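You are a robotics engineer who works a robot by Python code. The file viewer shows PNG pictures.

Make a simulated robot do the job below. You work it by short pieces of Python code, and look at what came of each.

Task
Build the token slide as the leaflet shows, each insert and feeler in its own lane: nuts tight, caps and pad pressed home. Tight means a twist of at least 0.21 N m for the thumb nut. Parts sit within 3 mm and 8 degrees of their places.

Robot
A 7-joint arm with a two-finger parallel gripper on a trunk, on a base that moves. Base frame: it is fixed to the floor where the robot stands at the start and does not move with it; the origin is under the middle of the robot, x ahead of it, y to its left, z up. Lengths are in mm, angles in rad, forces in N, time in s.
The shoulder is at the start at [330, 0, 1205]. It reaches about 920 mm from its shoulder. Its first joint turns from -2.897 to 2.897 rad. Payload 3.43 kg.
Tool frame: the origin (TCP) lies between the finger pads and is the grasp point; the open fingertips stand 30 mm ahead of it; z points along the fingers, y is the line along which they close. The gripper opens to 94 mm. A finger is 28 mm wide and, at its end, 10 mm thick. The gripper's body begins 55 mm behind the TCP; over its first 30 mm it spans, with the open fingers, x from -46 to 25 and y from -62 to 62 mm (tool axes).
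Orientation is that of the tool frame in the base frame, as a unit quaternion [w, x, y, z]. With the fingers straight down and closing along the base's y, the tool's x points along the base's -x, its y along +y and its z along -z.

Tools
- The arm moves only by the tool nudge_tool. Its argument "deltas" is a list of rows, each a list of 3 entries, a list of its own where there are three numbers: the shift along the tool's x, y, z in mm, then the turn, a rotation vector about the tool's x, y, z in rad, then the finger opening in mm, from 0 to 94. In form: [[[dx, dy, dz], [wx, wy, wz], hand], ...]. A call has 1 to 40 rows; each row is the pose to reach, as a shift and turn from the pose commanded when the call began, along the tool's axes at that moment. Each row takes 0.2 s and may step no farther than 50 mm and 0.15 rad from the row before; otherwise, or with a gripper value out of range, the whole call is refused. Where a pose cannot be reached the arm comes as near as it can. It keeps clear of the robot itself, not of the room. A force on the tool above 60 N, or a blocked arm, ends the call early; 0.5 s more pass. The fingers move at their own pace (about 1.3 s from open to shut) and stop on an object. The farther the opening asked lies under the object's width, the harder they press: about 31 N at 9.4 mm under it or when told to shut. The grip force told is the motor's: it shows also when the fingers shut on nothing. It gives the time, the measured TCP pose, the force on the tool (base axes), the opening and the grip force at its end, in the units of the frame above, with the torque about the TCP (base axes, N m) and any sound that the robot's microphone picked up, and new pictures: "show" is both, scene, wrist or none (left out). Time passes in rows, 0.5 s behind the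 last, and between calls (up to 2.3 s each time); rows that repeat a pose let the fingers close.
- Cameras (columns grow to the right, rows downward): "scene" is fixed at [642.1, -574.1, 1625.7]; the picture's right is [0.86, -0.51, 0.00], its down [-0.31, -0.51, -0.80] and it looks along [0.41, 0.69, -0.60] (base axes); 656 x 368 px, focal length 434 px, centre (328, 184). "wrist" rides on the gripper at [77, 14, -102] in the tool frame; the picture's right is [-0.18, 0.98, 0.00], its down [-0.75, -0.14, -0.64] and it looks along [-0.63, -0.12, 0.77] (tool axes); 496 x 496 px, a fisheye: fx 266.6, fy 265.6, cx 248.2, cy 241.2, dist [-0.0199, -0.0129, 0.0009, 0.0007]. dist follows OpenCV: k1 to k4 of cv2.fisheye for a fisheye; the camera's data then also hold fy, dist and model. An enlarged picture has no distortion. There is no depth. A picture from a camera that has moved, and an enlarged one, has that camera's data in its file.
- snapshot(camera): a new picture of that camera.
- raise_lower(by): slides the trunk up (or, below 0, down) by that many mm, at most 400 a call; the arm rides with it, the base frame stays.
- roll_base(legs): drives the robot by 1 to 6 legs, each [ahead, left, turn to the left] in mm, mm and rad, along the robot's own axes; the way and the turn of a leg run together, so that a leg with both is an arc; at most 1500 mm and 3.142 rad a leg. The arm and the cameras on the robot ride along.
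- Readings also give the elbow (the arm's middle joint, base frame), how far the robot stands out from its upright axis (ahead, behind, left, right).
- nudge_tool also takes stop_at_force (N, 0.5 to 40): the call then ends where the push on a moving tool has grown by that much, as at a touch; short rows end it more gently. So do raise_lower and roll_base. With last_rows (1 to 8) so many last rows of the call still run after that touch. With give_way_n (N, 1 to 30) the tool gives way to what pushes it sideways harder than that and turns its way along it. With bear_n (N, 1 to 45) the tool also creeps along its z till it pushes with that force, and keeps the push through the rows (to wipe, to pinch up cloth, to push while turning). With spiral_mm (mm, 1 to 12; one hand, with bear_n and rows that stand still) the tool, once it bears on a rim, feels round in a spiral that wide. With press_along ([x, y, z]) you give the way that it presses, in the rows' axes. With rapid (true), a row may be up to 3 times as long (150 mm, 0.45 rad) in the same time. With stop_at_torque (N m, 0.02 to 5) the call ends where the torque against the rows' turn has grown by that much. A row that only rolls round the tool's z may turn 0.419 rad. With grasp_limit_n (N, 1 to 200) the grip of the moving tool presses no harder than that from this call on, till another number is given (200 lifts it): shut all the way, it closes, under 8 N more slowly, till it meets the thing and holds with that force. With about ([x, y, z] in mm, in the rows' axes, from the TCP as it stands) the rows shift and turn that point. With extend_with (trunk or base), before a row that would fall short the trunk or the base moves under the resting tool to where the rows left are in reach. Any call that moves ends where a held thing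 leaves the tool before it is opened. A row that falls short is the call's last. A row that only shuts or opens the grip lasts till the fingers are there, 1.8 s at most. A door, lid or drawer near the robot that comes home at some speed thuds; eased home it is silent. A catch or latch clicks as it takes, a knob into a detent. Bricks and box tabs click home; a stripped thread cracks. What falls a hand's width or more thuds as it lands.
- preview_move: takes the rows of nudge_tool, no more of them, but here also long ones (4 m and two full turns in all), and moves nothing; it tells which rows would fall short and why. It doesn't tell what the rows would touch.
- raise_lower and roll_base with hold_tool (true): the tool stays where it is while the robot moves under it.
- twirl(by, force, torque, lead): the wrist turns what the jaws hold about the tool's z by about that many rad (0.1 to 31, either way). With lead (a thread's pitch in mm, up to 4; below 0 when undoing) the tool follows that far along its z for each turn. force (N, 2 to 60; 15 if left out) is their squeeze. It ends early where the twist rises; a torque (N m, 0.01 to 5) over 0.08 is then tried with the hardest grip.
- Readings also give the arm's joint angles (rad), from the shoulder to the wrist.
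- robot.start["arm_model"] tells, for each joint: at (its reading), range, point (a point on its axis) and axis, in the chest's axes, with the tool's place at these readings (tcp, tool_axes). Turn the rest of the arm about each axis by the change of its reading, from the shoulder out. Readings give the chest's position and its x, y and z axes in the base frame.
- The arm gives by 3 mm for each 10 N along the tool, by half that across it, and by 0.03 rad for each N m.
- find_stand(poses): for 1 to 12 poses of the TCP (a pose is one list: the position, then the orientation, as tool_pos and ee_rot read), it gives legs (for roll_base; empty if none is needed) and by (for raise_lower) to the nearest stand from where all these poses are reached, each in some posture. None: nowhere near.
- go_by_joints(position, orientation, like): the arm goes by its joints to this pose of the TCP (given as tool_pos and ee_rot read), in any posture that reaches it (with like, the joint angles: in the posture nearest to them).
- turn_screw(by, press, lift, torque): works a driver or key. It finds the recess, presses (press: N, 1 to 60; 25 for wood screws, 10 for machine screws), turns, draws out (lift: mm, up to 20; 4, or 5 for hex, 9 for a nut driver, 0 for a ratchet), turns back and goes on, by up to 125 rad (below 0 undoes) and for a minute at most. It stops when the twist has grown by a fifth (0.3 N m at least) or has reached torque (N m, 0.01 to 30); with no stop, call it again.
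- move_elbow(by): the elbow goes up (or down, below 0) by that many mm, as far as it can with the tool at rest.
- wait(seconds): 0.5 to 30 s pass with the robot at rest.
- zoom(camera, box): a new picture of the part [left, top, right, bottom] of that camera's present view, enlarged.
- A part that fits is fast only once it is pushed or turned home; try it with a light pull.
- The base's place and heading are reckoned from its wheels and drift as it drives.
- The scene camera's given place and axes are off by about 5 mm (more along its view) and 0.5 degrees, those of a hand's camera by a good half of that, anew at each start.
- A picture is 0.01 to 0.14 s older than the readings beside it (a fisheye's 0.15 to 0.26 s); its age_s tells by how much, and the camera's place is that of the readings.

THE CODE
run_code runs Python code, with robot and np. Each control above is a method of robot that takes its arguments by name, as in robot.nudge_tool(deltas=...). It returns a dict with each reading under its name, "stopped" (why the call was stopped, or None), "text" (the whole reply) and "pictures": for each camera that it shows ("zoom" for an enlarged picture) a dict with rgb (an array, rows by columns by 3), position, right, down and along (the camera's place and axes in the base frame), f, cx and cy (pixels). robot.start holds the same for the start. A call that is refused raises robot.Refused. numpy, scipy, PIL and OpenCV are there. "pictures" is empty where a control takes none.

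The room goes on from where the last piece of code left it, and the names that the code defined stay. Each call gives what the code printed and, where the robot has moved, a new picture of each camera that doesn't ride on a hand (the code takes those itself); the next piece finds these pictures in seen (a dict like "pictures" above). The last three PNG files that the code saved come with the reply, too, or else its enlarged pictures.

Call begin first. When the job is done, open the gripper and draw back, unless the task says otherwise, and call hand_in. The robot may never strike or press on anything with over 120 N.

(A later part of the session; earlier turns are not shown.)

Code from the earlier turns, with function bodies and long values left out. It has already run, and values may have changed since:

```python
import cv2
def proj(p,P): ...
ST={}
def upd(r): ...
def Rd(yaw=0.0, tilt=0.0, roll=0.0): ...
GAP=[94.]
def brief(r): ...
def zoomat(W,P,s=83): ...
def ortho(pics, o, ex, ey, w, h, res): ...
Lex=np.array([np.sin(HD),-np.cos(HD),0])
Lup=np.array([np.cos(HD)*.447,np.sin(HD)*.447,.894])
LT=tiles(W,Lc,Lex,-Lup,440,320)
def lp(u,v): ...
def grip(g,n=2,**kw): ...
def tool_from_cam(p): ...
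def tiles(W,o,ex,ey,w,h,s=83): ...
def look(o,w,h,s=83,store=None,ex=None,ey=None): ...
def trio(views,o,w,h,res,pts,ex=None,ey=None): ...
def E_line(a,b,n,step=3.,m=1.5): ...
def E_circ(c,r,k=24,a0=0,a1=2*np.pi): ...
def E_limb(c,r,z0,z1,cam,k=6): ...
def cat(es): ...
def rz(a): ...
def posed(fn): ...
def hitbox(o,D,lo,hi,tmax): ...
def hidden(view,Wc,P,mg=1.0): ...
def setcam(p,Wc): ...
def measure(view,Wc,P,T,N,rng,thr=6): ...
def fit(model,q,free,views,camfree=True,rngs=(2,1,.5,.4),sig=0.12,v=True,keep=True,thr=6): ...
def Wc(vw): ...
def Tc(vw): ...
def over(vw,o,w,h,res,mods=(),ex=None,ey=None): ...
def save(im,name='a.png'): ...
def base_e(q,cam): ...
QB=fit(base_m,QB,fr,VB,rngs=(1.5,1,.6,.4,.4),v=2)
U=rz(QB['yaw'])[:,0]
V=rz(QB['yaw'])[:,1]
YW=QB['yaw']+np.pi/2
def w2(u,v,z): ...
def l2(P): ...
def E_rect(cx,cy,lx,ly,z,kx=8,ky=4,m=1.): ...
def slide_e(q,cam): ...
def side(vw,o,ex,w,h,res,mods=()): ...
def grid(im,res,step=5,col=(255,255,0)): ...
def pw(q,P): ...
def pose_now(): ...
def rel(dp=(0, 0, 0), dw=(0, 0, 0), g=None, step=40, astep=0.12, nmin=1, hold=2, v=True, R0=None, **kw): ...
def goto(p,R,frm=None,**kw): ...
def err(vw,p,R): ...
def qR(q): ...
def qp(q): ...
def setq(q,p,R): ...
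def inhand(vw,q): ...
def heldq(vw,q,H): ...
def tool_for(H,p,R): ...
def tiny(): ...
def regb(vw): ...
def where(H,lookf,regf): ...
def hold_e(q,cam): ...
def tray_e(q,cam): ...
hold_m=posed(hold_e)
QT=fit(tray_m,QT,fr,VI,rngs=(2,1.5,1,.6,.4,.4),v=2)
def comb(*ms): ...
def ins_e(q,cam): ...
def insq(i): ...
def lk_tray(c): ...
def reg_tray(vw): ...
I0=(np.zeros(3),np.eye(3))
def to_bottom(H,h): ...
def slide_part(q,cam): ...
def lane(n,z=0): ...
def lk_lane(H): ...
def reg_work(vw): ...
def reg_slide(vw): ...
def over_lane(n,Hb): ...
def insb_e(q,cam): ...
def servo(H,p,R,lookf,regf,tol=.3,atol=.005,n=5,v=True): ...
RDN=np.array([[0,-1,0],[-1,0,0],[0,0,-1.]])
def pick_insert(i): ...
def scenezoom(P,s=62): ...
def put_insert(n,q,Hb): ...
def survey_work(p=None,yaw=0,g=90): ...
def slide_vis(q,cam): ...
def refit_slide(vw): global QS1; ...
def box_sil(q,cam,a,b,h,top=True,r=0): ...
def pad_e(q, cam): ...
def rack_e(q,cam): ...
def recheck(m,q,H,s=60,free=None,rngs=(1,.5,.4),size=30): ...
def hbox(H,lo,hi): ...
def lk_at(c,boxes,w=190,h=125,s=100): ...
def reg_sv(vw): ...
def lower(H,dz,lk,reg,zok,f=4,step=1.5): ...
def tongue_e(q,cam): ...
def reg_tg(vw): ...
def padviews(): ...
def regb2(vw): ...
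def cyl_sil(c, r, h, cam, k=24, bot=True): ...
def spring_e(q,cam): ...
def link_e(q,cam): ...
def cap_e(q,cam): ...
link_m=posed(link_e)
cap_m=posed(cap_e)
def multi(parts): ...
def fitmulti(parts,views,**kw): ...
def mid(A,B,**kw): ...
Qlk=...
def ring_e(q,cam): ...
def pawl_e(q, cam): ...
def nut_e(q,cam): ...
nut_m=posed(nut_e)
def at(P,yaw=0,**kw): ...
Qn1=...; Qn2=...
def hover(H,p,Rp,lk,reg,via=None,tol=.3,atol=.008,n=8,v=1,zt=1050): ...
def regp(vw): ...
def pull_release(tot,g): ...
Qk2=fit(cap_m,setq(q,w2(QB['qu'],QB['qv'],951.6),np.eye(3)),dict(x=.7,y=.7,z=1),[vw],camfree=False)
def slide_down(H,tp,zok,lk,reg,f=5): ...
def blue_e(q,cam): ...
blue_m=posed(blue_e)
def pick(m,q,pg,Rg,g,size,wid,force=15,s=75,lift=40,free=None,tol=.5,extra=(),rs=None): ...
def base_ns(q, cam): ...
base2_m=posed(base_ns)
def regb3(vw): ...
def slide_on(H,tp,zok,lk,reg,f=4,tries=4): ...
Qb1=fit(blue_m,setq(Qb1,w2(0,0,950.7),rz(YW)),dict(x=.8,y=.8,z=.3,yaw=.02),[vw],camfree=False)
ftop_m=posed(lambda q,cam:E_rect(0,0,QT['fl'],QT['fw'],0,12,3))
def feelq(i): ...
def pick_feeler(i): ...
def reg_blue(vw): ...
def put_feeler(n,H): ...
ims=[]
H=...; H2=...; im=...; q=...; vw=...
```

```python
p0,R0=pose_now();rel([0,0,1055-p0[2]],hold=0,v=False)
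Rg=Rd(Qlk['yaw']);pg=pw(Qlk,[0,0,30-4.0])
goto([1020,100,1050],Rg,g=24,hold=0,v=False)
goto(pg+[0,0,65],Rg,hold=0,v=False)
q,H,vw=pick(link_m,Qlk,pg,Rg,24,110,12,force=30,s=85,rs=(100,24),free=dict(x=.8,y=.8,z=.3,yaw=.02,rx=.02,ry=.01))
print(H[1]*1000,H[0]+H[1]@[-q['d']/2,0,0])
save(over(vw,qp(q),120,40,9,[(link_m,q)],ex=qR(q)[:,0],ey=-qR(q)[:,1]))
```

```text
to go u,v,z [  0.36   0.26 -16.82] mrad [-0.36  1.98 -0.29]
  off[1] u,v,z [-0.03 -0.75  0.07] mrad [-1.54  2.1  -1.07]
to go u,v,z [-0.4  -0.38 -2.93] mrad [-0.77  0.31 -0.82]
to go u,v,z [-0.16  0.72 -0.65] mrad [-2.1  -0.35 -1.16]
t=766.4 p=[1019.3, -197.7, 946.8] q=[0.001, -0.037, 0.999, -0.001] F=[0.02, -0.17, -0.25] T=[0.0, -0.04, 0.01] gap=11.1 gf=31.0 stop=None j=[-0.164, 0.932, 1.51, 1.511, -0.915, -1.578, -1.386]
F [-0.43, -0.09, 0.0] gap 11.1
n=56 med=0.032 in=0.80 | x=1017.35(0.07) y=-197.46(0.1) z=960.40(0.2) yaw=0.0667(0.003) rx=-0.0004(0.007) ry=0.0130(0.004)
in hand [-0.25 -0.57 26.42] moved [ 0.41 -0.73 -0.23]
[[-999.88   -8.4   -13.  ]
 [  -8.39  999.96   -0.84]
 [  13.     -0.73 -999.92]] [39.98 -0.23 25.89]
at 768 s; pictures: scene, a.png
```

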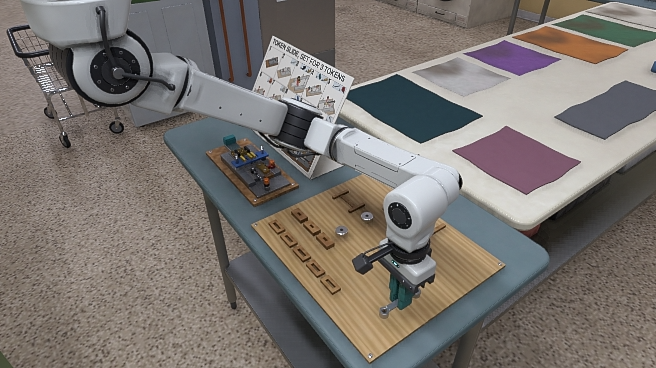

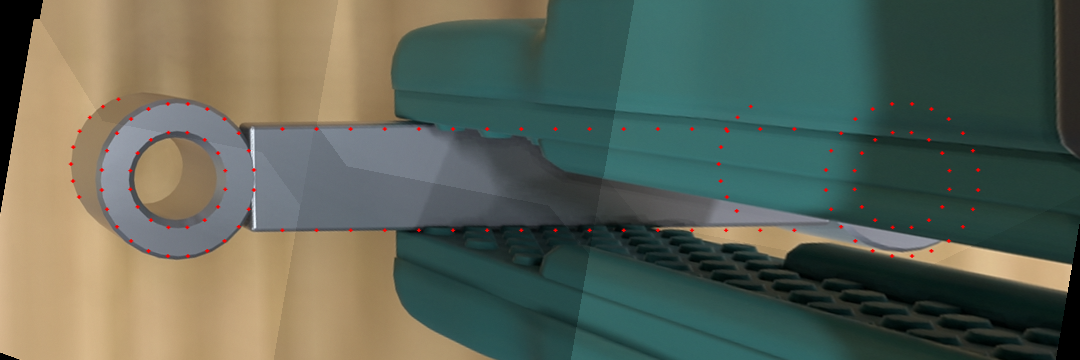

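```python
H=(np.array([-0.4,-0.12,26.5]),np.diag([-1.,1,-1])@rz(0.001))
q2,H2,vw=recheck(link_m,dict(q,foot=0),H,60,dict(x=.4,y=.2,yaw=.004),rngs=(.6,.4),size=(100,24));print(H2[1]*1000)
H=(H2[0],H2[1])
tp=w2(0,0,QB['zs'])
lk=lk_at(w2(10,-5,935),[hbox(H,[-49,-9,-14],[49,9,0])],250,145,100)
vw,e=hover(H,tp+[0,0,2.5+14],rz(YW),lk,regb3,atol=.004,zt=1065,via=(1020,100))
i1=over(vw,tp,90,130,4,[(base2_m,QB),(link_m,heldq(vw,q,H))])
assert e<.6
ok,vw=slide_down(H,tp,964.6,lk,regb3,f=4)
save(np.hstack([i1,over(vw,w2(0,0,965),90,130,4)]))
```

```text
n=48 med=0.025 in=0.88 | x=1017.49(0.03) y=-197.2212(0.09) yaw=0.0739(0.002)
in hand [-0.4  -0.33 26.5 ] moved [-0.   -0.21  0.  ]
[[-1000.      -1.14    -0.  ]
 [   -1.14  1000.      -0.  ]
 [    0.      -0.   -1000.  ]]
  off[8] u,v,z [ 0.58 -0.12 -0.17] mrad [ 4.79  2.21 -0.42]
  at [ -0.16   0.45 973.76] F [-0.5, -0.8, -0.1]
t=785.9 p=[966.6, 413.4, 991.6] q=[-0.002, -0.049, 0.999, -0.002] F=[0.1, 0.2, 0.2] T=[0.0, -0.04, -0.01] gap=11.1 gf=30.7 stop=stopped in row 8: the force on the tool changed by as much as was asked; the commanded pose now lies on the row's line, as far along as the tool got j=[-1.723, 1.232, 1.792, 1.726, -1.199, -1.405, -0.159]
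  at [ -0.02  -0.03 964.61] F [0.1, 0.2, 0.2]
at 786 s; pictures: scene, a.png
```

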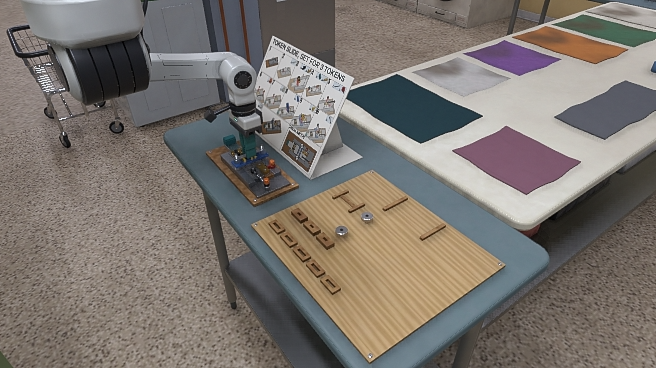

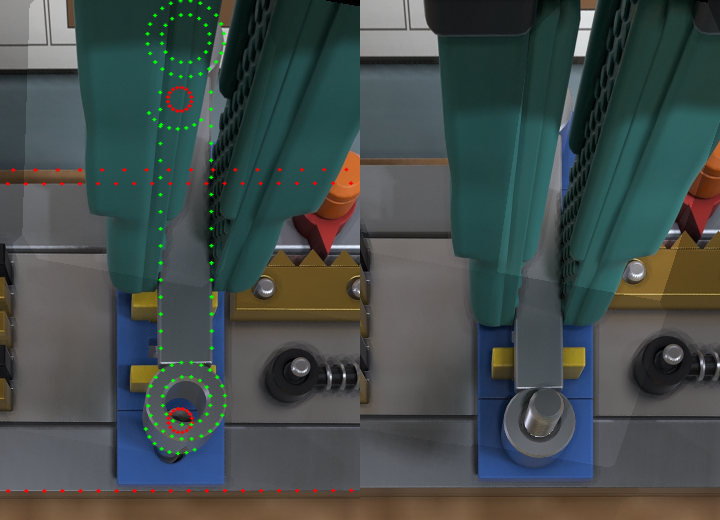

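```python
grip(20,2);rel([0,0,45],step=10,hold=1,v=False)
vw=survey_work(w2(0,10,1040))
Qlk1=fit(link_m,setq(dict(Qlk,foot=0),w2(0,0,964.6),rz(YW)),dict(x=.8,y=.8,z=1,yaw=.02,ry=.02),[vw],camfree=False);print(l2(qp(Qlk1)),Qlk1['yaw']-YW)
i1=over(vw,w2(0,0,960),110,120,4)
Z=scenezoom((qp(Qn1)+qp(Qn2))/2,30)
save(np.hstack([i1,cv2.resize(Z['rgb'],(856,480))]))
save(np.hstack([ortho(LT,lp(650,890),Lex,-Lup,45,45,12),ortho(LT,lp(200,975),Lex,-Lup,45,45,12),ortho(LT,lp(305,820),Lex,-Lup,30,45,12)]),'b.png')
```

```text
n=234 med=0.061 in=0.85 | 
n=106 med=0.110 in=0.64 | x=964.72(0.1) y=412.92(0.03) z=967.22(0.4) yaw=0.0959(0.0008) ry=0.0517(0.005)
[ -0.38  -0.96 967.22] 0.0004041320002001053
at 790 s; pictures: scene, a.png, b.png
```

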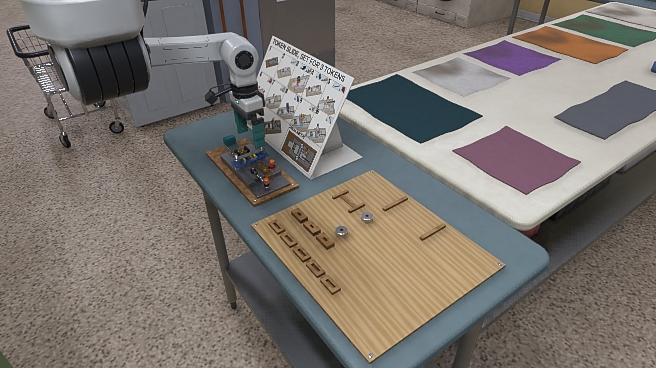

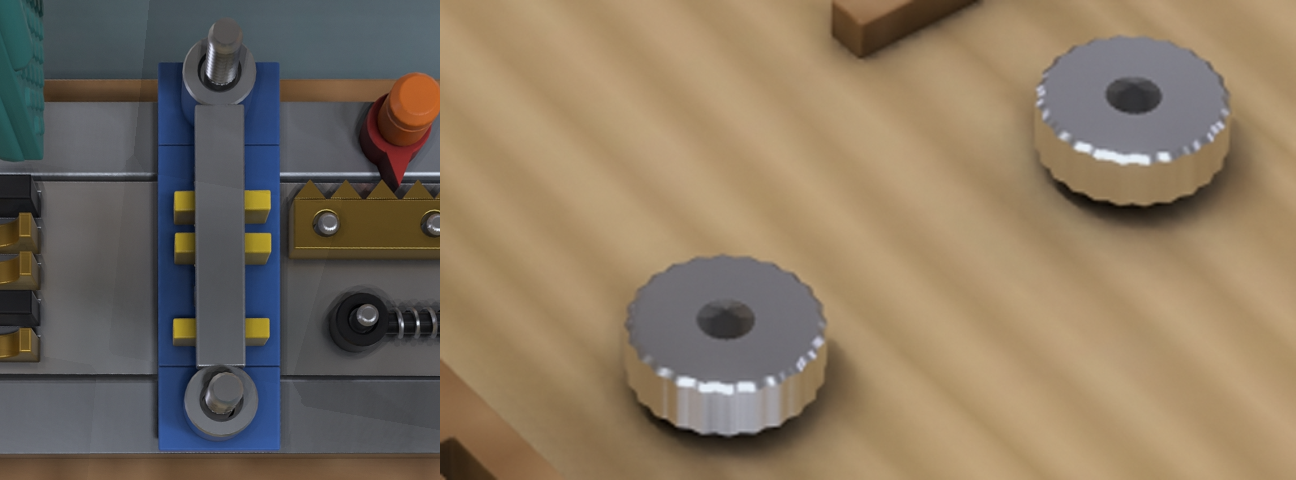

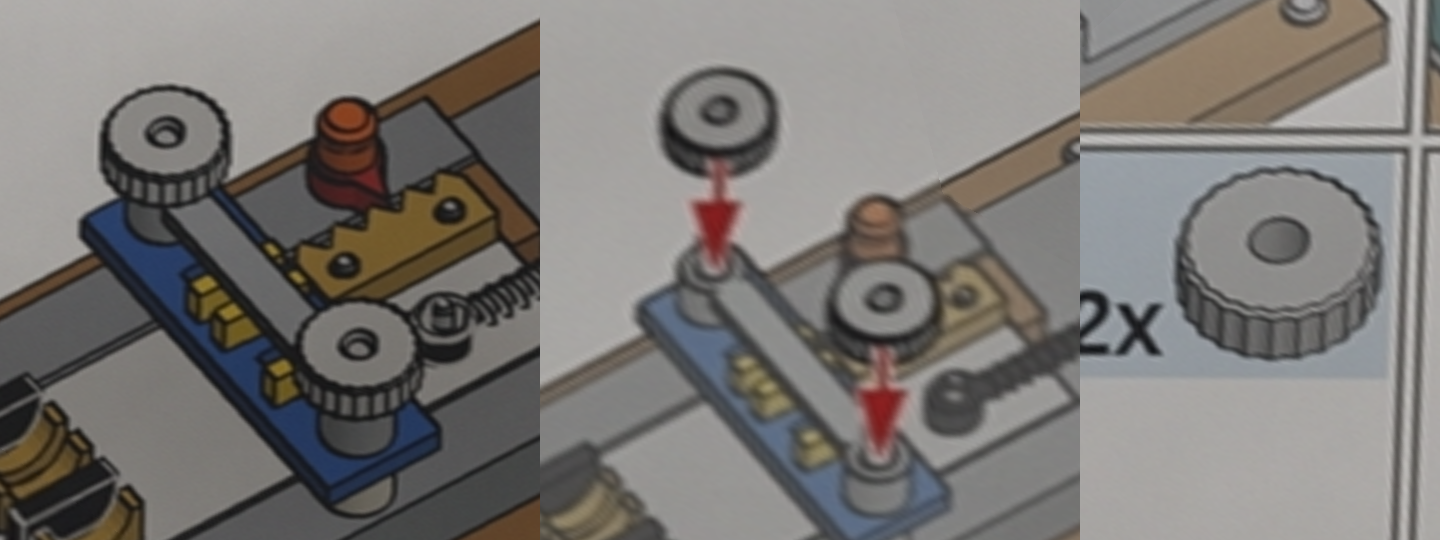

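```python
VL=[vw]
for p,yaw in [(w2(30,0,1040),1.57),(w2(-30,0,1040),-1.57)]:
    goto(p,Rd(YW+yaw),g=90,hold=3,v=False);v_=look(w2(0,0,945),230,140,90,VL);fit(base2_m,QB,{},[v_],v=1,rngs=(2.5,1.5,1,.5))
def link2_e(q,cam):
    e=[E_circ([s*q['d']/2,0,0],q['ro'],24) for s in(-1,1)]+[E_line([-30,s*q['b'],q['zb']],[30,s*q['b'],q['zb']],[0,s,0],16) for s in(-1,1)]
    return e
link2_m=posed(link2_e)
Qlk1=fit(link2_m,setq(dict(Qlk,foot=0),w2(0,0,964.6),rz(YW)),dict(x=.8,y=.8,z=1,yaw=.02,ry=.02),VL,camfree=False,rngs=(1,.6,.4));print(l2(qp(Qlk1)),Qlk1['yaw']-YW)
mk=np.array([w2(9,v,z) for v in(-40.2,40.2) for z in(950.6,964.6)])
save(np.vstack([side(VL[1],w2(9,0,955),V,120,40,9,[mk]),cv2.resize(scenezoom(w2(0,0,955),36)['rgb'],(1080,606))]))
```

```text
n=234 med=0.068 in=0.85 | 
n=190 med=0.050 in=0.91 | 
n=218 med=0.098 in=0.67 | x=965.21(0.02) y=412.70(0.02) z=964.61(0.03) yaw=0.0995(0.0005) ry=0.0009(0.001)
[ -0.12  -0.49 964.61] 0.004014284099466886
at 799 s; pictures: scene, a.png
```

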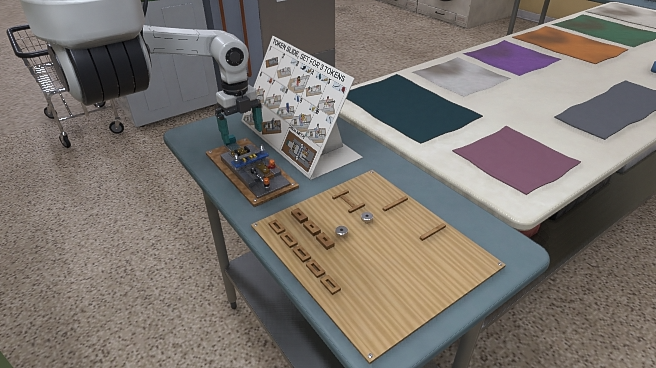

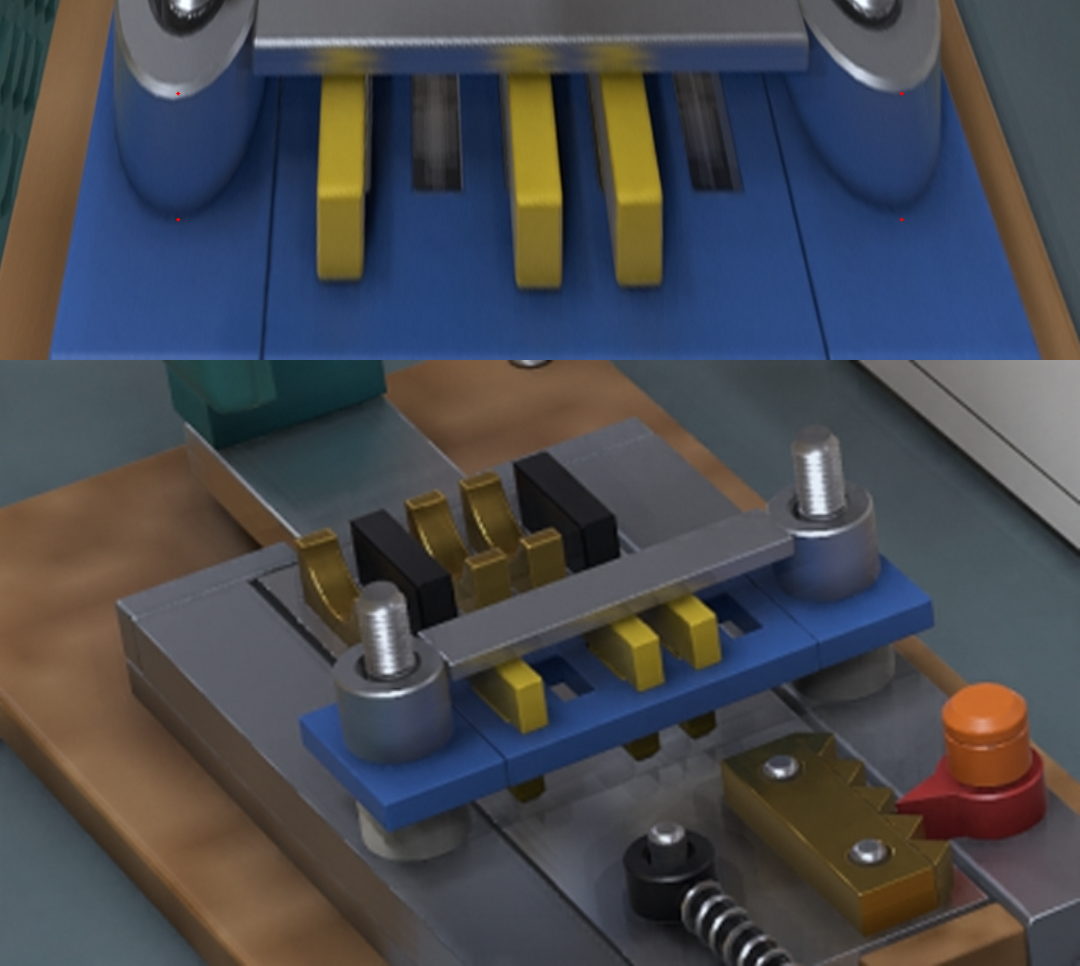

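```python
def pick_nut(Qn,extra):
    Rg=Rd(YW);pg=qp(Qn)+0.3*V+[0,0,30-8.0]
    goto([pg[0],pg[1],1050],Rg,g=42,hold=0,v=False)
    goto(pg+[0,0,55],Rg,hold=0,v=False)
    return pick(nut_m,Qn,pg,Rg,42,190,30,force=25,s=95,extra=extra,rs=36,free=dict(x=.8,y=.8,z=.2))
goto(w2(30,0,1060),Rd(YW),hold=0,v=False)
q,H,vw=pick_nut(Qn1,[(hold_m,QT),(nut_m,Qn2)])
i1=over(vw,qp(q),45,45,10,[(nut_m,q)])
H=(H[0],RDN)
tp=w2(0,QB['vs'],QB['zs'])
def regb4(vw): fit(comb((base2_m,QB),(cap_m,Qk2),(link2_m,Qlk1)),{},{},[vw],v=0,rngs=(2.5,1.5,1,.5))
lk=lk_at(w2(10,0,935),[hbox(H,[-15,-15,-16],[15,15,0])],250,145,100)
vw,e=hover(H,tp+[0,0,3+16],rz(QB['yaw']),lk,regb4,atol=.03,zt=1065)
save(np.hstack([i1,over(vw,tp,60,60,7.5,[(base2_m,QB),(nut_m,heldq(vw,q,H))]),cv2.resize(scenezoom(tp,36)['rgb'],(802,450))]))
```

```text
to go u,v,z [ -0.18   0.37 -15.54] mrad [ 0.96 -0.97  4.88]
  off[1] u,v,z [ 0.3  -0.04 -0.12] mrad [ 1.31  0.88 -4.11]
to go u,v,z [-0.68 -1.06 -3.87] mrad [ 0.36  1.29 -3.94]
to go u,v,z [-0.26  0.03 -0.1 ] mrad [0.95 1.33 4.62]
t=812.7 p=[1049.0, 56.5, 945.1] q=[-0.003, -0.046, 0.999, -0.001] F=[0.13, -0.03, 0.05] T=[0.0, 0.01, -0.02] gap=28.8 gf=22.4 stop=None j=[-0.918, 1.012, 1.773, 1.794, -0.976, -1.513, -1.03]
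F [-0.36, 0.24, 0.64] gap 28.8
n=28 med=0.045 in=0.79 | x=1046.13(0.1) y=56.66(0.05) z=963.3309(0.2)
in hand [-0.17 -0.04 22.05] moved [-0.42 -0.33 -0.04]
  off[5] u,v,z [0.17 0.03 0.19] mrad [ 0.16  5.22 -1.71]
at 822 s; pictures: scene, a.png
```

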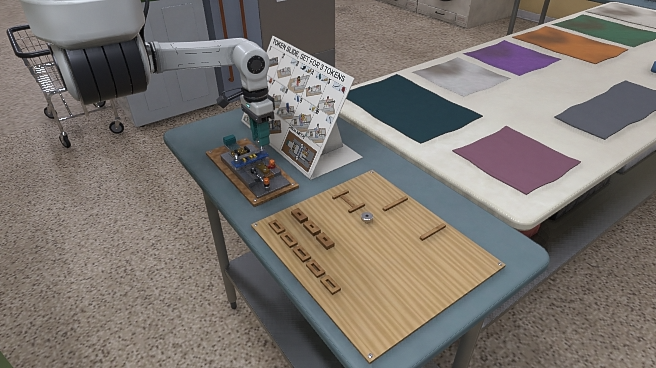

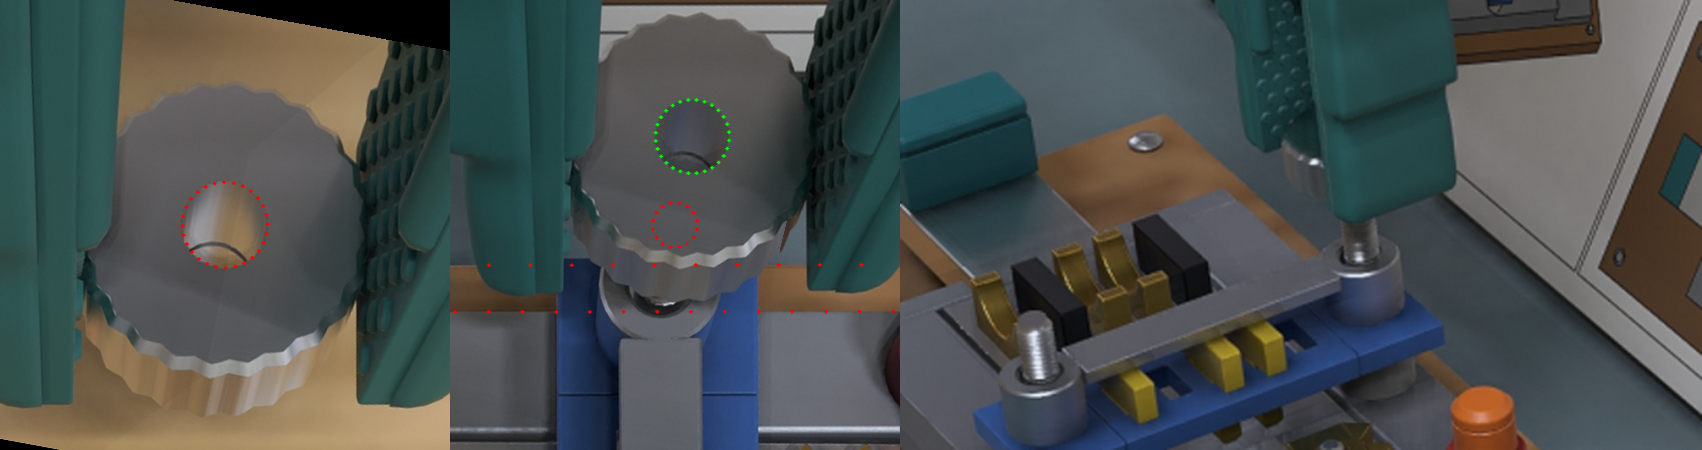

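```python
ok,vw=lower(H,16,lk,regb4,980.6,f=3,step=1)
r=rel([0,0,-1],hold=3);vw=where(H,lk,regb4)
print(r['text']);tiny()
```

```text
t=826.2 p=[1005.5, 417.3, 1007.5] q=[0.0, -0.048, 0.999, -0.002] F=[-0.2, -0.1, 0.3] T=[0.03, -0.01, 0.01] gap=28.8 gf=22.4 stop=stopped in row 17: the force on the tool changed by as much as was asked; the commanded pose now lies on the row's line, as far along as the tool got j=[-1.621, 1.23, 1.714, 1.641, -1.222, -1.445, -0.148]
  part at [ -0.    39.78 984.94] want z 980.6
t=827.1 p=[1005.5, 417.3, 1007.5] q=[0.0, -0.048, 0.999, -0.002] F=[-0.07, 0.54, 2.64] T=[0.07, 0.0, -0.02] gap=28.8 gf=23.0 stop=None j=[-1.621, 1.23, 1.714, 1.639, -1.222, -1.445, -0.148]
  part at [  0.    39.78 984.94]
time_s: 827.1
tool_pos: [1005.5, 417.3, 1007.5]
ee_rot: [0.0, -0.048, 0.999, -0.002]
contact_force: [-0.1, 0.5, 3.3]
mean force: [-0.07, 0.54, 2.64]
ft_torque: [0.07, 0.0, -0.02]
finger_gap: 28.8
grasp_force: 23.0
joint angles: [-1.621, 1.23, 1.714, 1.639, -1.222, -1.445, -0.148]
elbow: [664.8, 464.1, 1269.8]
joints allow a turn about the tool's z of: [3.142, -3.316]
trunk travel left (down, up): [-595.0, 15.0]
robot x, y, heading: [320.7, 111.8, 0.013]
stands out: [738.0, 429.0, 441.0, 329.0]
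chest position: [669.9, 114.6, 1396.0]
chest axes: [[0.9998, 0.0109, -0.0151], [-0.0109, 0.9999, -0.0001], [0.0151, 0.0003, 0.9999]]
at 827 s; pictures: scene, t.png
```

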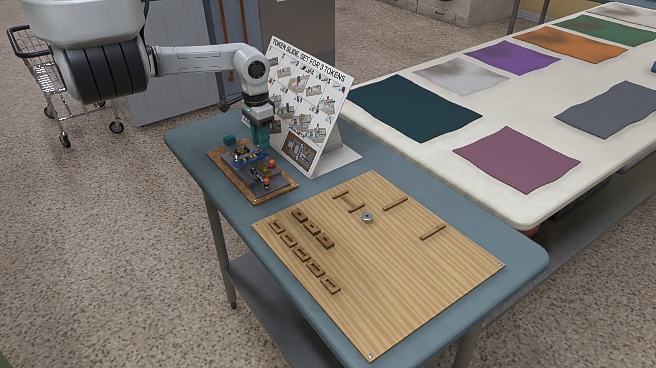

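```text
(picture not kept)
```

```python
r=upd(robot.twirl(by=6.3,force=15,torque=0.3,lead=1.25));print(r['text']);GAP[0]=r['finger_gap']
def nut_z(v):
    vw=look(w2(10,0,935),250,145,100);vw['boxes']=[([-16,-16,20],[16,16,40])];regb4(vw);p0,R0=tool_from_cam(Wc(vw));print('tool',l2(p0),'tilt',R0[:2,2]*1000)
    vw['boxes']=[];vw['T']=[zoomat(vw['W'],w2(0,v,983),70)];C=Wc(vw)['position']
    best=None
    for z in np.arange(979,987,1.):
        d,ok,wt=measure(vw,Wc(vw),*nut_m(setq(Qn1,w2(0,v,z),np.eye(3)),C),.4);sc=(ok*wt).sum()
        if best is None or sc>best[0]:best=(sc,z)
    qq=fit(nut_m,setq(Qn1,w2(0,v,best[1]),np.eye(3)),dict(x=.1,y=.1,z=2),[vw],camfree=False,rngs=(.7,.4));print('nut',l2(qp(qq)))
    return vw,qq
vw,qq=nut_z(QB['vs']);save(over(vw,qp(qq),60,60,8,[(nut_m,qq)]))
```

```text
time_s: 853.0
tool_pos: [1008.0, 416.3, 1005.3]
ee_rot: [0.002, -0.037, 0.999, -0.004]
contact_force: [-0.6, -0.4, 0.3]
mean force: [-0.33, 0.5, -0.2]
ft_torque: [-0.02, -0.02, 0.02]
finger_gap: 44.6
grasp_force: 0.1
joint angles: [-1.648, 0.894, 1.375, 1.67, -0.908, -1.768, 0.058]
elbow: [659.9, 412.4, 1170.2]
trunk travel left (down, up): [-594.0, 16.0]
robot x, y, heading: [320.7, 111.8, 0.013]
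stands out: [738.0, 429.0, 408.0, 329.0]
chest position: [670.0, 114.5, 1395.7]
chest axes: [[0.9998, 0.0109, -0.0152], [-0.0109, 0.9999, -0.0001], [0.0152, 0.0003, 0.9999]]
fingers rolled: 6.301
strokes: 4
tool [   0.02   40.38 1005.78] tilt [ 4.23 -6.51]
n=28 med=0.034 in=1.00 | x=1005.6551(0.1) y=416.3538(0.04) z=982.88(0.2)
nut [  0.1   40.12 982.88]
at 853 s; pictures: scene, a.png
```

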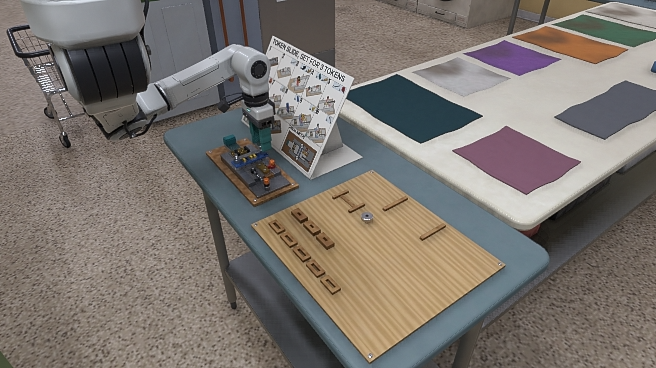

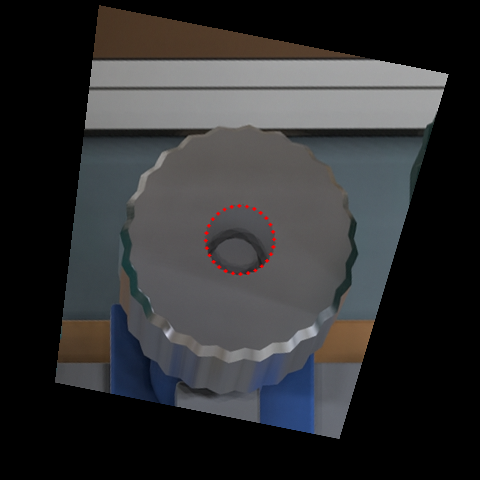

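```python
r=upd(robot.move_elbow(by=120));print(brief(r),r['elbow'])
vw,qq=nut_z(QB['vs'])
r=upd(robot.twirl(by=13,force=15,torque=0.3,lead=1.25));print(r['text']);GAP[0]=r['finger_gap']
vw,qq=nut_z(QB['vs']);save(over(vw,qp(qq),50,50,8,[(nut_m,qq)]))
```

```text
t=854.3 p=[1008.1, 416.6, 1005.5] q=[0.002, -0.037, 0.999, -0.002] F=[-0.2, -0.3, -1.1] T=[0.03, 0.03, 0.02] gap=44.6 gf=0.0 stop=None j=[-1.607, 1.288, 1.772, 1.635, -1.274, -1.377, -0.145] [669.1, 470.3, 1284.8]
tool [  -0.09   40.18 1005.52] tilt [ 3.89 -3.77]
n=28 med=0.035 in=1.00 | x=1005.6559(0.1) y=416.3868(0.04) z=982.87(0.2)
nut [  0.07  40.12 982.87]
time_s: 902.7
tool_pos: [1008.0, 416.9, 1004.0]
ee_rot: [0.006, 0.178, 0.984, -0.007]
contact_force: [0.0, 0.5, -0.1]
mean force: [-0.09, -0.1, -0.16]
ft_torque: [-0.01, -0.01, 0.01]
finger_gap: 45.1
grasp_force: 0.0
joint angles: [-1.627, 0.766, 1.234, 1.682, -0.78, -1.864, 0.588]
elbow: [667.1, 383.1, 1140.9]
trunk travel left (down, up): [-594.0, 16.0]
robot x, y, heading: [320.7, 111.8, 0.013]
stands out: [740.0, 429.0, 409.0, 329.0]
chest position: [669.3, 114.7, 1396.2]
chest axes: [[0.9998, 0.0109, -0.0152], [-0.0109, 0.9999, -0.0001], [0.0152, 0.0003, 0.9999]]
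fingers rolled: 13.003
strokes: 6
tool [   0.13   40.98 1003.9 ] tilt [ 10.19 -14.44]
n=28 med=0.033 in=0.96 | x=1005.6285(0.09) y=416.3985(0.06) z=980.41(0.2)
nut [  0.05  40.1  980.41]
at 903 s; pictures: scene, a.png
```

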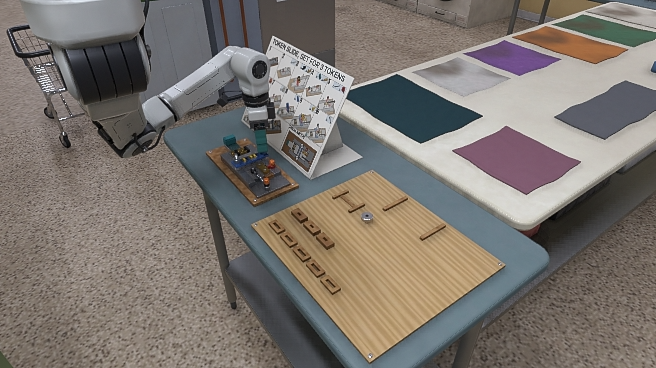

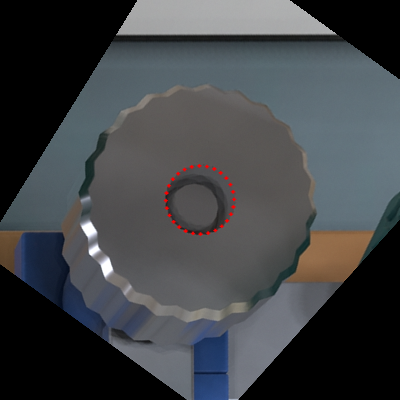

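```python
def recentre(v,ztop):
    r=upd(robot.move_elbow(by=1285-ST['elbow'][2]))
    l=lk_at(w2(10,0,935),[([-16,-16,20],[16,16,40])],250,145,100)
    servo(I0,w2(0,v,ztop+22.3),Rd(YW),l,regb4,tol=.4,atol=.05,n=4)
recentre(QB['vs'],980.4)
r=upd(robot.twirl(by=6.3,force=15,torque=0.3,lead=1.25));print(r['text']);GAP[0]=r['finger_gap']
vw,qq=nut_z(QB['vs']);save(over(vw,qp(qq),50,50,8,[(nut_m,qq)]))
```

```text
off[3] u,v,z [0.36 0.16 0.09] mrad [ 1.09 -4.43  0.72]
time_s: 934.4
tool_pos: [1006.5, 415.6, 1003.3]
ee_rot: [-0.004, -0.039, 0.999, 0.004]
contact_force: [-0.4, 0.1, -0.5]
mean force: [-0.45, 0.06, -0.08]
ft_torque: [-0.02, 0.0, -0.04]
finger_gap: 44.0
grasp_force: 0.0
joint angles: [-1.641, 0.918, 1.405, 1.667, -0.916, -1.752, 0.028]
elbow: [662.0, 416.9, 1175.9]
trunk travel left (down, up): [-593.0, 17.0]
robot x, y, heading: [320.7, 111.8, 0.013]
stands out: [740.0, 429.0, 410.0, 329.0]
chest position: [670.4, 114.9, 1394.5]
chest axes: [[0.9998, 0.0109, -0.0152], [-0.0109, 0.9999, -0.0001], [0.0152, 0.0003, 0.9999]]
fingers rolled: 6.301
strokes: 4
tool [   0.48   41.02 1002.18] tilt [-5.8   8.47]
n=28 med=0.034 in=1.00 | x=1005.6553(0.1) y=416.3487(0.03) z=979.15(0.2)
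nut [  0.11  40.12 979.15]
at 934 s; pictures: scene, a.png
```

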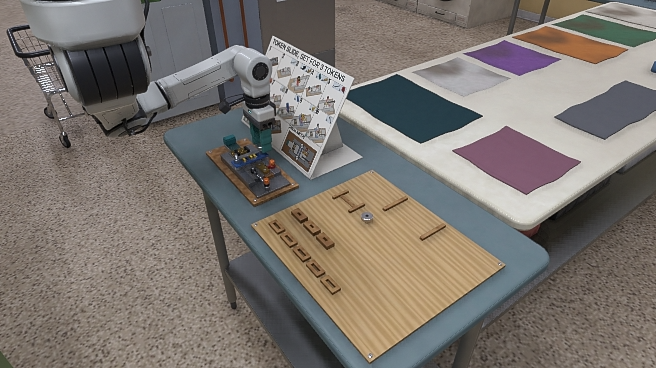

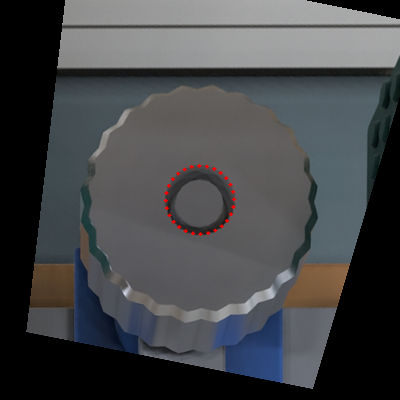

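```python
recentre(QB['vs'],979.15)
r=upd(robot.twirl(by=6.3,force=15,torque=0.3,lead=1.25));print(r['text']);GAP[0]=r['finger_gap']
vw,qq=nut_z(QB['vs']);save(np.hstack([over(vw,qp(qq),50,50,8,[(nut_m,qq)]),cv2.resize(scenezoom(w2(0,20,965),36)['rgb'],(713,400))]))
```

```text
off[1] u,v,z [ 0.19  0.31 -0.76] mrad [-2.24  8.05 15.31]
time_s: 964.2
tool_pos: [1006.7, 416.5, 1002.7]
ee_rot: [-0.001, 0.875, 0.485, -0.001]
contact_force: [-0.4, 0.5, -0.4]
mean force: [0.01, 0.6, 0.27]
ft_torque: [0.0, 0.02, 0.0]
finger_gap: 44.2
grasp_force: 0.1
joint angles: [-1.609, 1.257, 1.751, 1.634, -1.241, -1.408, 2.063]
elbow: [668.9, 464.8, 1277.5]
trunk travel left (down, up): [-593.0, 17.0]
robot x, y, heading: [320.7, 111.8, 0.013]
stands out: [771.0, 429.0, 441.0, 329.0]
chest position: [669.0, 115.9, 1394.5]
chest axes: [[0.9998, 0.0109, -0.0152], [-0.0109, 0.9999, -0.0001], [0.0152, 0.0003, 0.9999]]
fingers rolled: 5.236
strokes: 4
stopped: the twist at the wrist rose to the torque asked for
tool [   1.04   40.56 1001.91] tilt [-4.65  0.8 ]
n=28 med=0.037 in=1.00 | x=1006.0051(0.07) y=416.1758(0.07) z=979.19(0.2)
nut [  0.31  40.45 979.19]
at 964 s; pictures: scene, a.png
```

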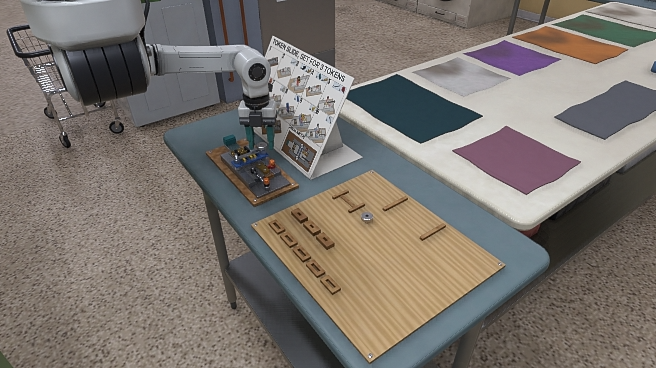

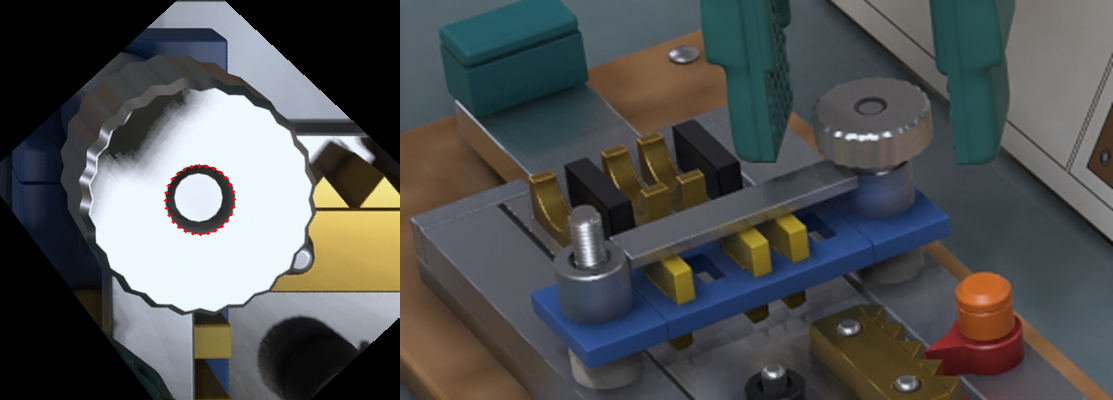

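```python
rel([0,0,60],step=12,hold=0,v=False)
goto(w2(40,30,1065),Rd(YW-1.0),hold=0,v=False)
goto(w2(120,40,1065),Rd(YW),hold=0,v=False)
hrest_m=None
q,H,vw=pick_nut(Qn2,[(hold_m,QT)])
i1=over(vw,qp(q),45,45,10,[(nut_m,q)])
H=(H[0],RDN)
tp=w2(0,-QB['vs'],QB['zs'])
lk=lk_at(w2(10,-5,935),[hbox(H,[-15,-15,-16],[15,15,0])],250,145,100)
vw,e=hover(H,tp+[0,0,3+15],rz(QB['yaw']),lk,regb4,atol=.03,zt=1065)
i2=over(vw,tp,60,60,7.5,[(base2_m,QB),(nut_m,heldq(vw,q,H))])
save(np.hstack([i1,i2]))
assert e<.5
ok,vw=lower(H,16,lk,regb4,979.2,f=3,step=1)
r=rel([0,0,-1],hold=3);vw=where(H,lk,regb4)
```

```text
to go u,v,z [ -0.38  -0.24 -18.85] mrad [-2.93 -7.46  5.28]
  off[2] u,v,z [ 0.23  0.3  -0.57] mrad [-2.67  6.7  -5.66]
to go u,v,z [ 0.3   3.54 -6.81] mrad [-2.81  5.9  -4.91]
to go u,v,z [-0.27 -3.95  2.3 ] mrad [ 6.23 -0.35  1.67]
t=982.0 p=[1132.0, 65.6, 941.5] q=[-0.002, -0.046, 0.999, 0.003] F=[0.05, -0.1, -0.16] T=[0.01, -0.02, -0.01] gap=28.2 gf=23.1 stop=None j=[-0.791, 0.925, 1.513, 1.517, -0.911, -1.58, -0.785]
F [-0.28, -0.16, 1.02] gap 28.2
n=28 med=0.027 in=0.79 | x=1125.45(0.1) y=66.00(0.05) z=963.8088(0.2)
in hand [ 3.15 -0.09 19.69] moved [-0.98 -0.35 -0.04]
  off[7] u,v,z [-0.08 -0.1   0.55] mrad [4.34 0.4  2.4 ]
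t=995.0 p=[930.2, 410.9, 1012.1] q=[-0.002, -0.046, 0.999, -0.001] F=[0.2, 0.1, 0.1] T=[0.01, -0.01, 0.01] gap=28.2 gf=22.8 stop=stopped in row 6: the force on the tool changed by as much as was asked; the commanded pose now lies on the row's line, as far along as the tool got j=[-1.862, 1.145, 1.705, 1.859, -1.127, -1.559, -0.108]
  part at [ -0.01 -39.46 992.09] want z 979.2
t=995.9 p=[931.1, 409.8, 1011.3] q=[-0.002, -0.046, 0.999, -0.001] F=[0.1, -0.15, -0.56] T=[0.02, 0.0, -0.06] gap=28.2 gf=22.1 stop=None j=[-1.864, 1.143, 1.707, 1.859, -1.126, -1.557, -0.106]
  part at [ -0.21 -40.27 991.2 ]
at 996 s; pictures: scene, a.png
```

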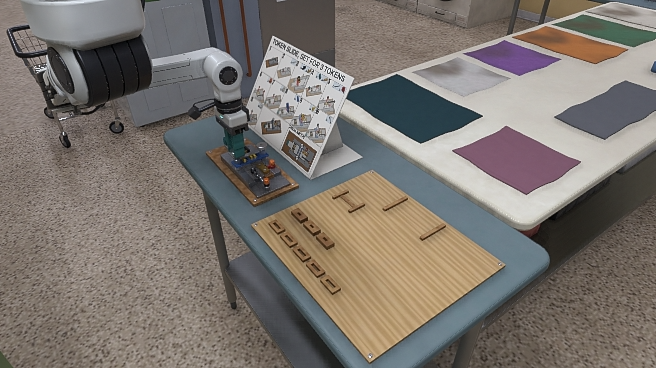

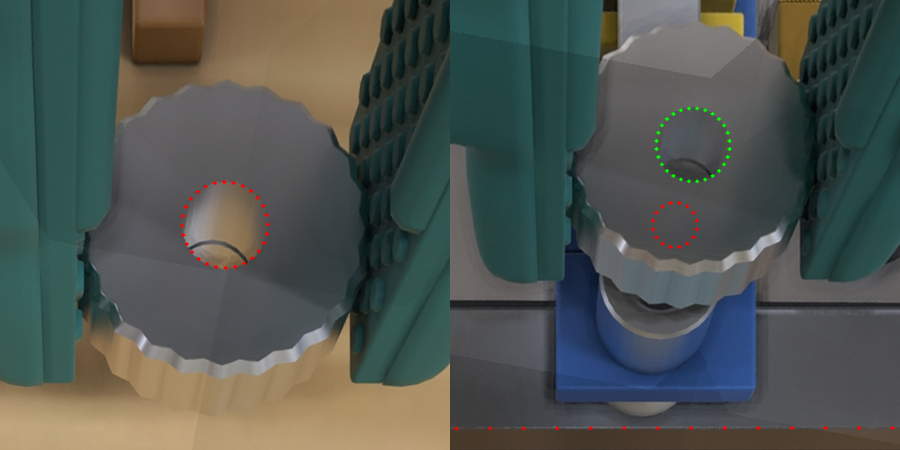

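```python
ok,vw=lower(H,10,lk,regb4,984.5,f=3,step=1)
if ok:
    r=rel([0,0,-1],hold=3);vw=where(H,lk,regb4)
    grip(44,2)
    recentre(-QB['vs'],984.3)
    vw,qq=nut_z(-QB['vs'])
save(over(vw,w2(0,-40,984),50,50,8))
```

```text
t=998.4 p=[929.9, 408.6, 1004.6] q=[-0.003, -0.046, 0.999, -0.001] F=[0.0, 1.2, -0.6] T=[-0.03, 0.0, -0.03] gap=28.2 gf=22.8 stop=stopped in row 10: the force on the tool changed by as much as was asked; the commanded pose now lies on the row's line, as far along as the tool got j=[-1.864, 1.134, 1.717, 1.85, -1.115, -1.55, -0.101]
  part at [  0.09 -40.15 984.4 ] want z 984.5
t=999.2 p=[929.7, 408.6, 1004.6] q=[0.001, -0.049, 0.999, -0.002] F=[-1.7, -0.46, 2.58] T=[0.01, 0.13, -0.03] gap=28.2 gf=22.9 stop=None j=[-1.869, 1.133, 1.716, 1.852, -1.112, -1.546, -0.106]
  part at [  0.14 -40.02 984.5 ]
  off[4] u,v,z [ 0.48 -0.38  0.07] mrad [-0.17 -0.88 -4.48]
tool [  -0.48  -39.79 1006.54] tilt [-0.02  0.86]
n=28 med=0.030 in=1.00 | x=925.6939(0.1) y=408.7334(0.03) z=984.36(0.2)
nut [  0.07 -40.2  984.36]
at 1004 s; pictures: scene, a.png
```

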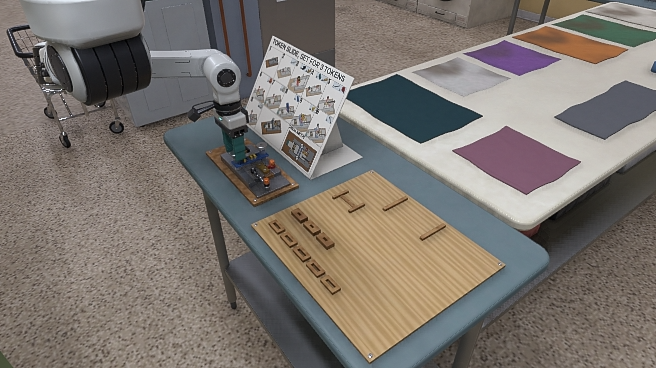

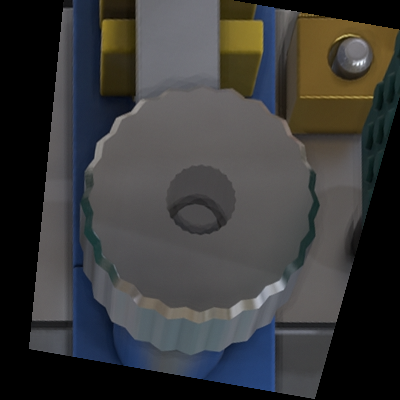

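```python
for by in (9.5,9.5,9.5):
    r=upd(robot.twirl(by=by,force=15,torque=0.3,lead=1.25));GAP[0]=r['finger_gap']
    print([l for l in r['text'].split('\n') if l.split(':')[0] in('fingers rolled','strokes','stopped','heard','elbow','joint angles')])
    vw,qq=nut_z(-QB['vs'])
    if r['stopped']:break
    recentre(-QB['vs'],qq['z'])
save(np.hstack([over(vw,qp(qq),50,50,8,[(nut_m,qq)]),cv2.resize(scenezoom(w2(0,0,965),36)['rgb'],(713,400))]))
```

```text
['joint angles: [-1.92, 0.953, 1.583, 1.869, -0.984, -1.71, 0.091]', 'elbow: [578.1, 409.2, 1185.1]', 'fingers rolled: 9.495', 'strokes: 5']
tool [  -0.43  -39.75 1005.36] tilt [ 7.14 -8.18]
n=28 med=0.029 in=1.00 | x=925.6815(0.1) y=408.7197(0.04) z=982.59(0.2)
nut [  0.08 -40.22 982.59]
  off[1] u,v,z [-0.29 -0.17 -0.66] mrad [2.67 2.85 6.34]
['joint angles: [-1.92, 0.953, 1.59, 1.871, -0.981, -1.703, 0.093]', 'elbow: [580.1, 408.4, 1186.6]', 'fingers rolled: 9.495', 'strokes: 5']
tool [   0.58  -39.33 1004.85] tilt [ 6.08 -5.25]
n=28 med=0.019 in=1.00 | x=925.6886(0.1) y=408.7082(0.04) z=980.86(0.2)
nut [  0.09 -40.21 980.86]
  off[1] u,v,z [0.14 0.02 0.17] mrad [-7.77  3.63  6.53]
['joint angles: [-1.894, 1.084, 1.696, 1.859, -1.077, -1.574, 0.419]', 'elbow: [576.4, 435.6, 1226.1]', 'fingers rolled: 6.44', 'strokes: 5', 'stopped: the twist at the wrist rose to the torque asked for']
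tool [   0.61  -40.35 1002.12] tilt [ 7.49 -3.9 ]
n=28 med=0.126 in=0.75 | x=925.5885(0.08) y=408.5621(0.07) z=978.83(0.2)
nut [  0.23 -40.33 978.83]
at 1120 s; pictures: scene, a.png
```

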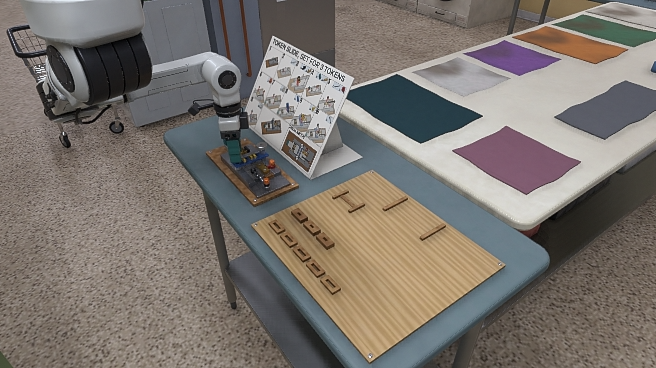

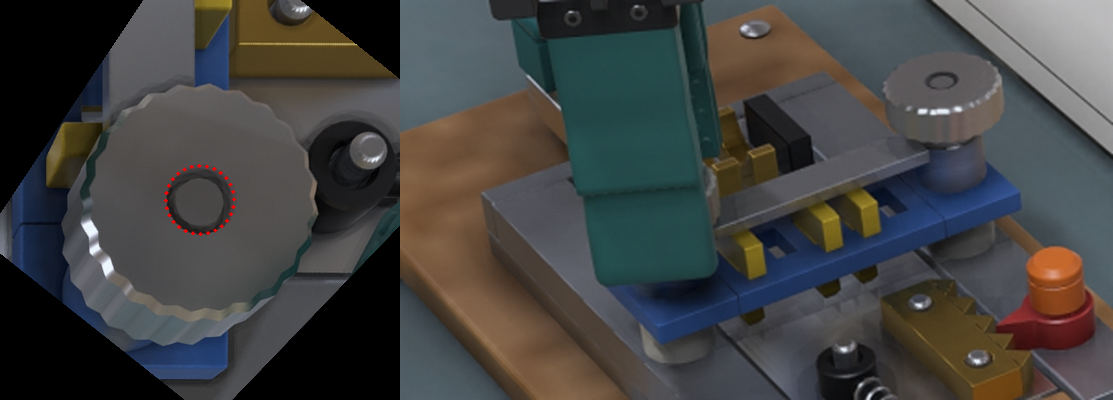

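```python
def flute(v):
    vw=look(w2(10,0,935),250,145,100);vw['boxes']=[([-16,-16,20],[16,16,40])];regb4(vw);vw['T']=[zoomat(vw['W'],w2(0,v,979),70)];p=Tc(vw)[0]
    qq=fit(nut_m,setq(Qn1,w2(0,v,979),np.eye(3)),dict(x=.5,y=.5),[dict(vw,boxes=[])],camfree=False,v=0)
    a=YW+np.linspace(-1.047,1.047,240,endpoint=False);S=0
    for rr in(14.1,14.4,14.7):
        uv=proj(p,qp(qq)+rr*np.stack([np.cos(a),np.sin(a),0*a],1)).astype(np.float32)
        I=cv2.remap(p['rgb'].astype(np.float32),uv[None,:,0]-.5,uv[None,:,1]-.5,cv2.INTER_LINEAR)[0].mean(1);S+=((I-I.mean())*np.exp(24j*a)).sum()
    return np.angle(S)/24,abs(S)
def proof(v):
    recentre(v,979)
    f0=flute(v)
    r=grip(0,3,grasp_limit_n=200);T0=np.mean([upd(robot.wait(seconds=.5))['ft_torque'][2] for _ in range(3)]);print('grip',r['finger_gap'],r['grasp_force'],'T0',round(T0,3));tot=0
    for k in range(30):
        r=upd(robot.nudge_tool(deltas=[[[0,0,0],[0,0,.008],0]]*3));tot+=.008
        T=np.mean([r['ft_torque'][2]]+[upd(robot.wait(seconds=.5))['ft_torque'][2] for _ in range(2)]);print(round(tot,3),round(T,3),end=' | ')
        if 'heard' in r['text']:print(r['text'])
        if T>0.29:break
    upd(robot.nudge_tool(deltas=[[[0,0,0],[0,0,-.008],0]]*2))
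    grip(44,2);upd(robot.nudge_tool(deltas=[[[0,0,0],[0,0,-tot+.008],44]]*3))
    f1=flute(v);print('\nflute',f0,f1,'turned cw',(f0[0]-f1[0]+.1309)%.2618-.1309)
proof(-QB['vs']);tiny()
```

```text
off[3] u,v,z [0.17 0.07 0.13] mrad [-4.11  1.8  -4.12]
grip 27.4 30.8 T0 0.05
0.008 0.117 | 0.016 0.133 | 0.024 0.153 | 0.032 0.11 | 0.04 0.1 | 0.048 0.153 | 0.056 0.13 | 0.064 0.097 | 0.072 0.127 | 0.08 0.12 | 0.088 0.137 | 0.096 0.157 | 0.104 0.123 | 0.112 0.097 | 0.12 0.153 | 0.128 0.17 | 0.136 0.15 | 0.144 0.103 | 0.152 0.187 | 0.16 0.14 | 0.168 0.113 | 0.176 0.143 | 0.184 0.177 | 0.192 0.14 | 0.2 0.173 | 0.208 0.17 | 0.216 0.133 | 0.224 0.11 | 0.232 0.127 | 0.24 0.113 | 
flute (np.float64(0.018989885907977077), np.float64(4107.410307513584)) (np.float64(0.05253030805702836), np.float64(5032.976004702254)) turned cw -0.033540422149051285
at 1181 s; pictures: scene, t.png
```

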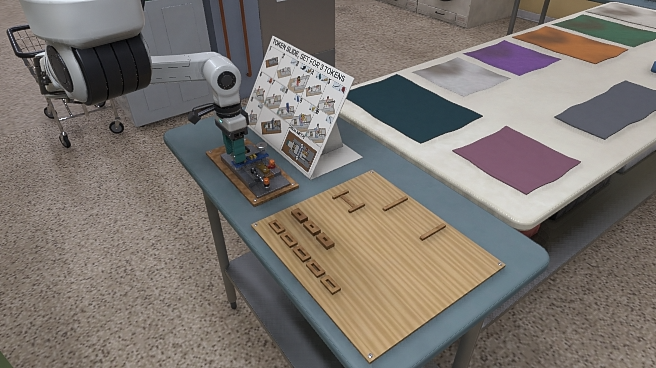

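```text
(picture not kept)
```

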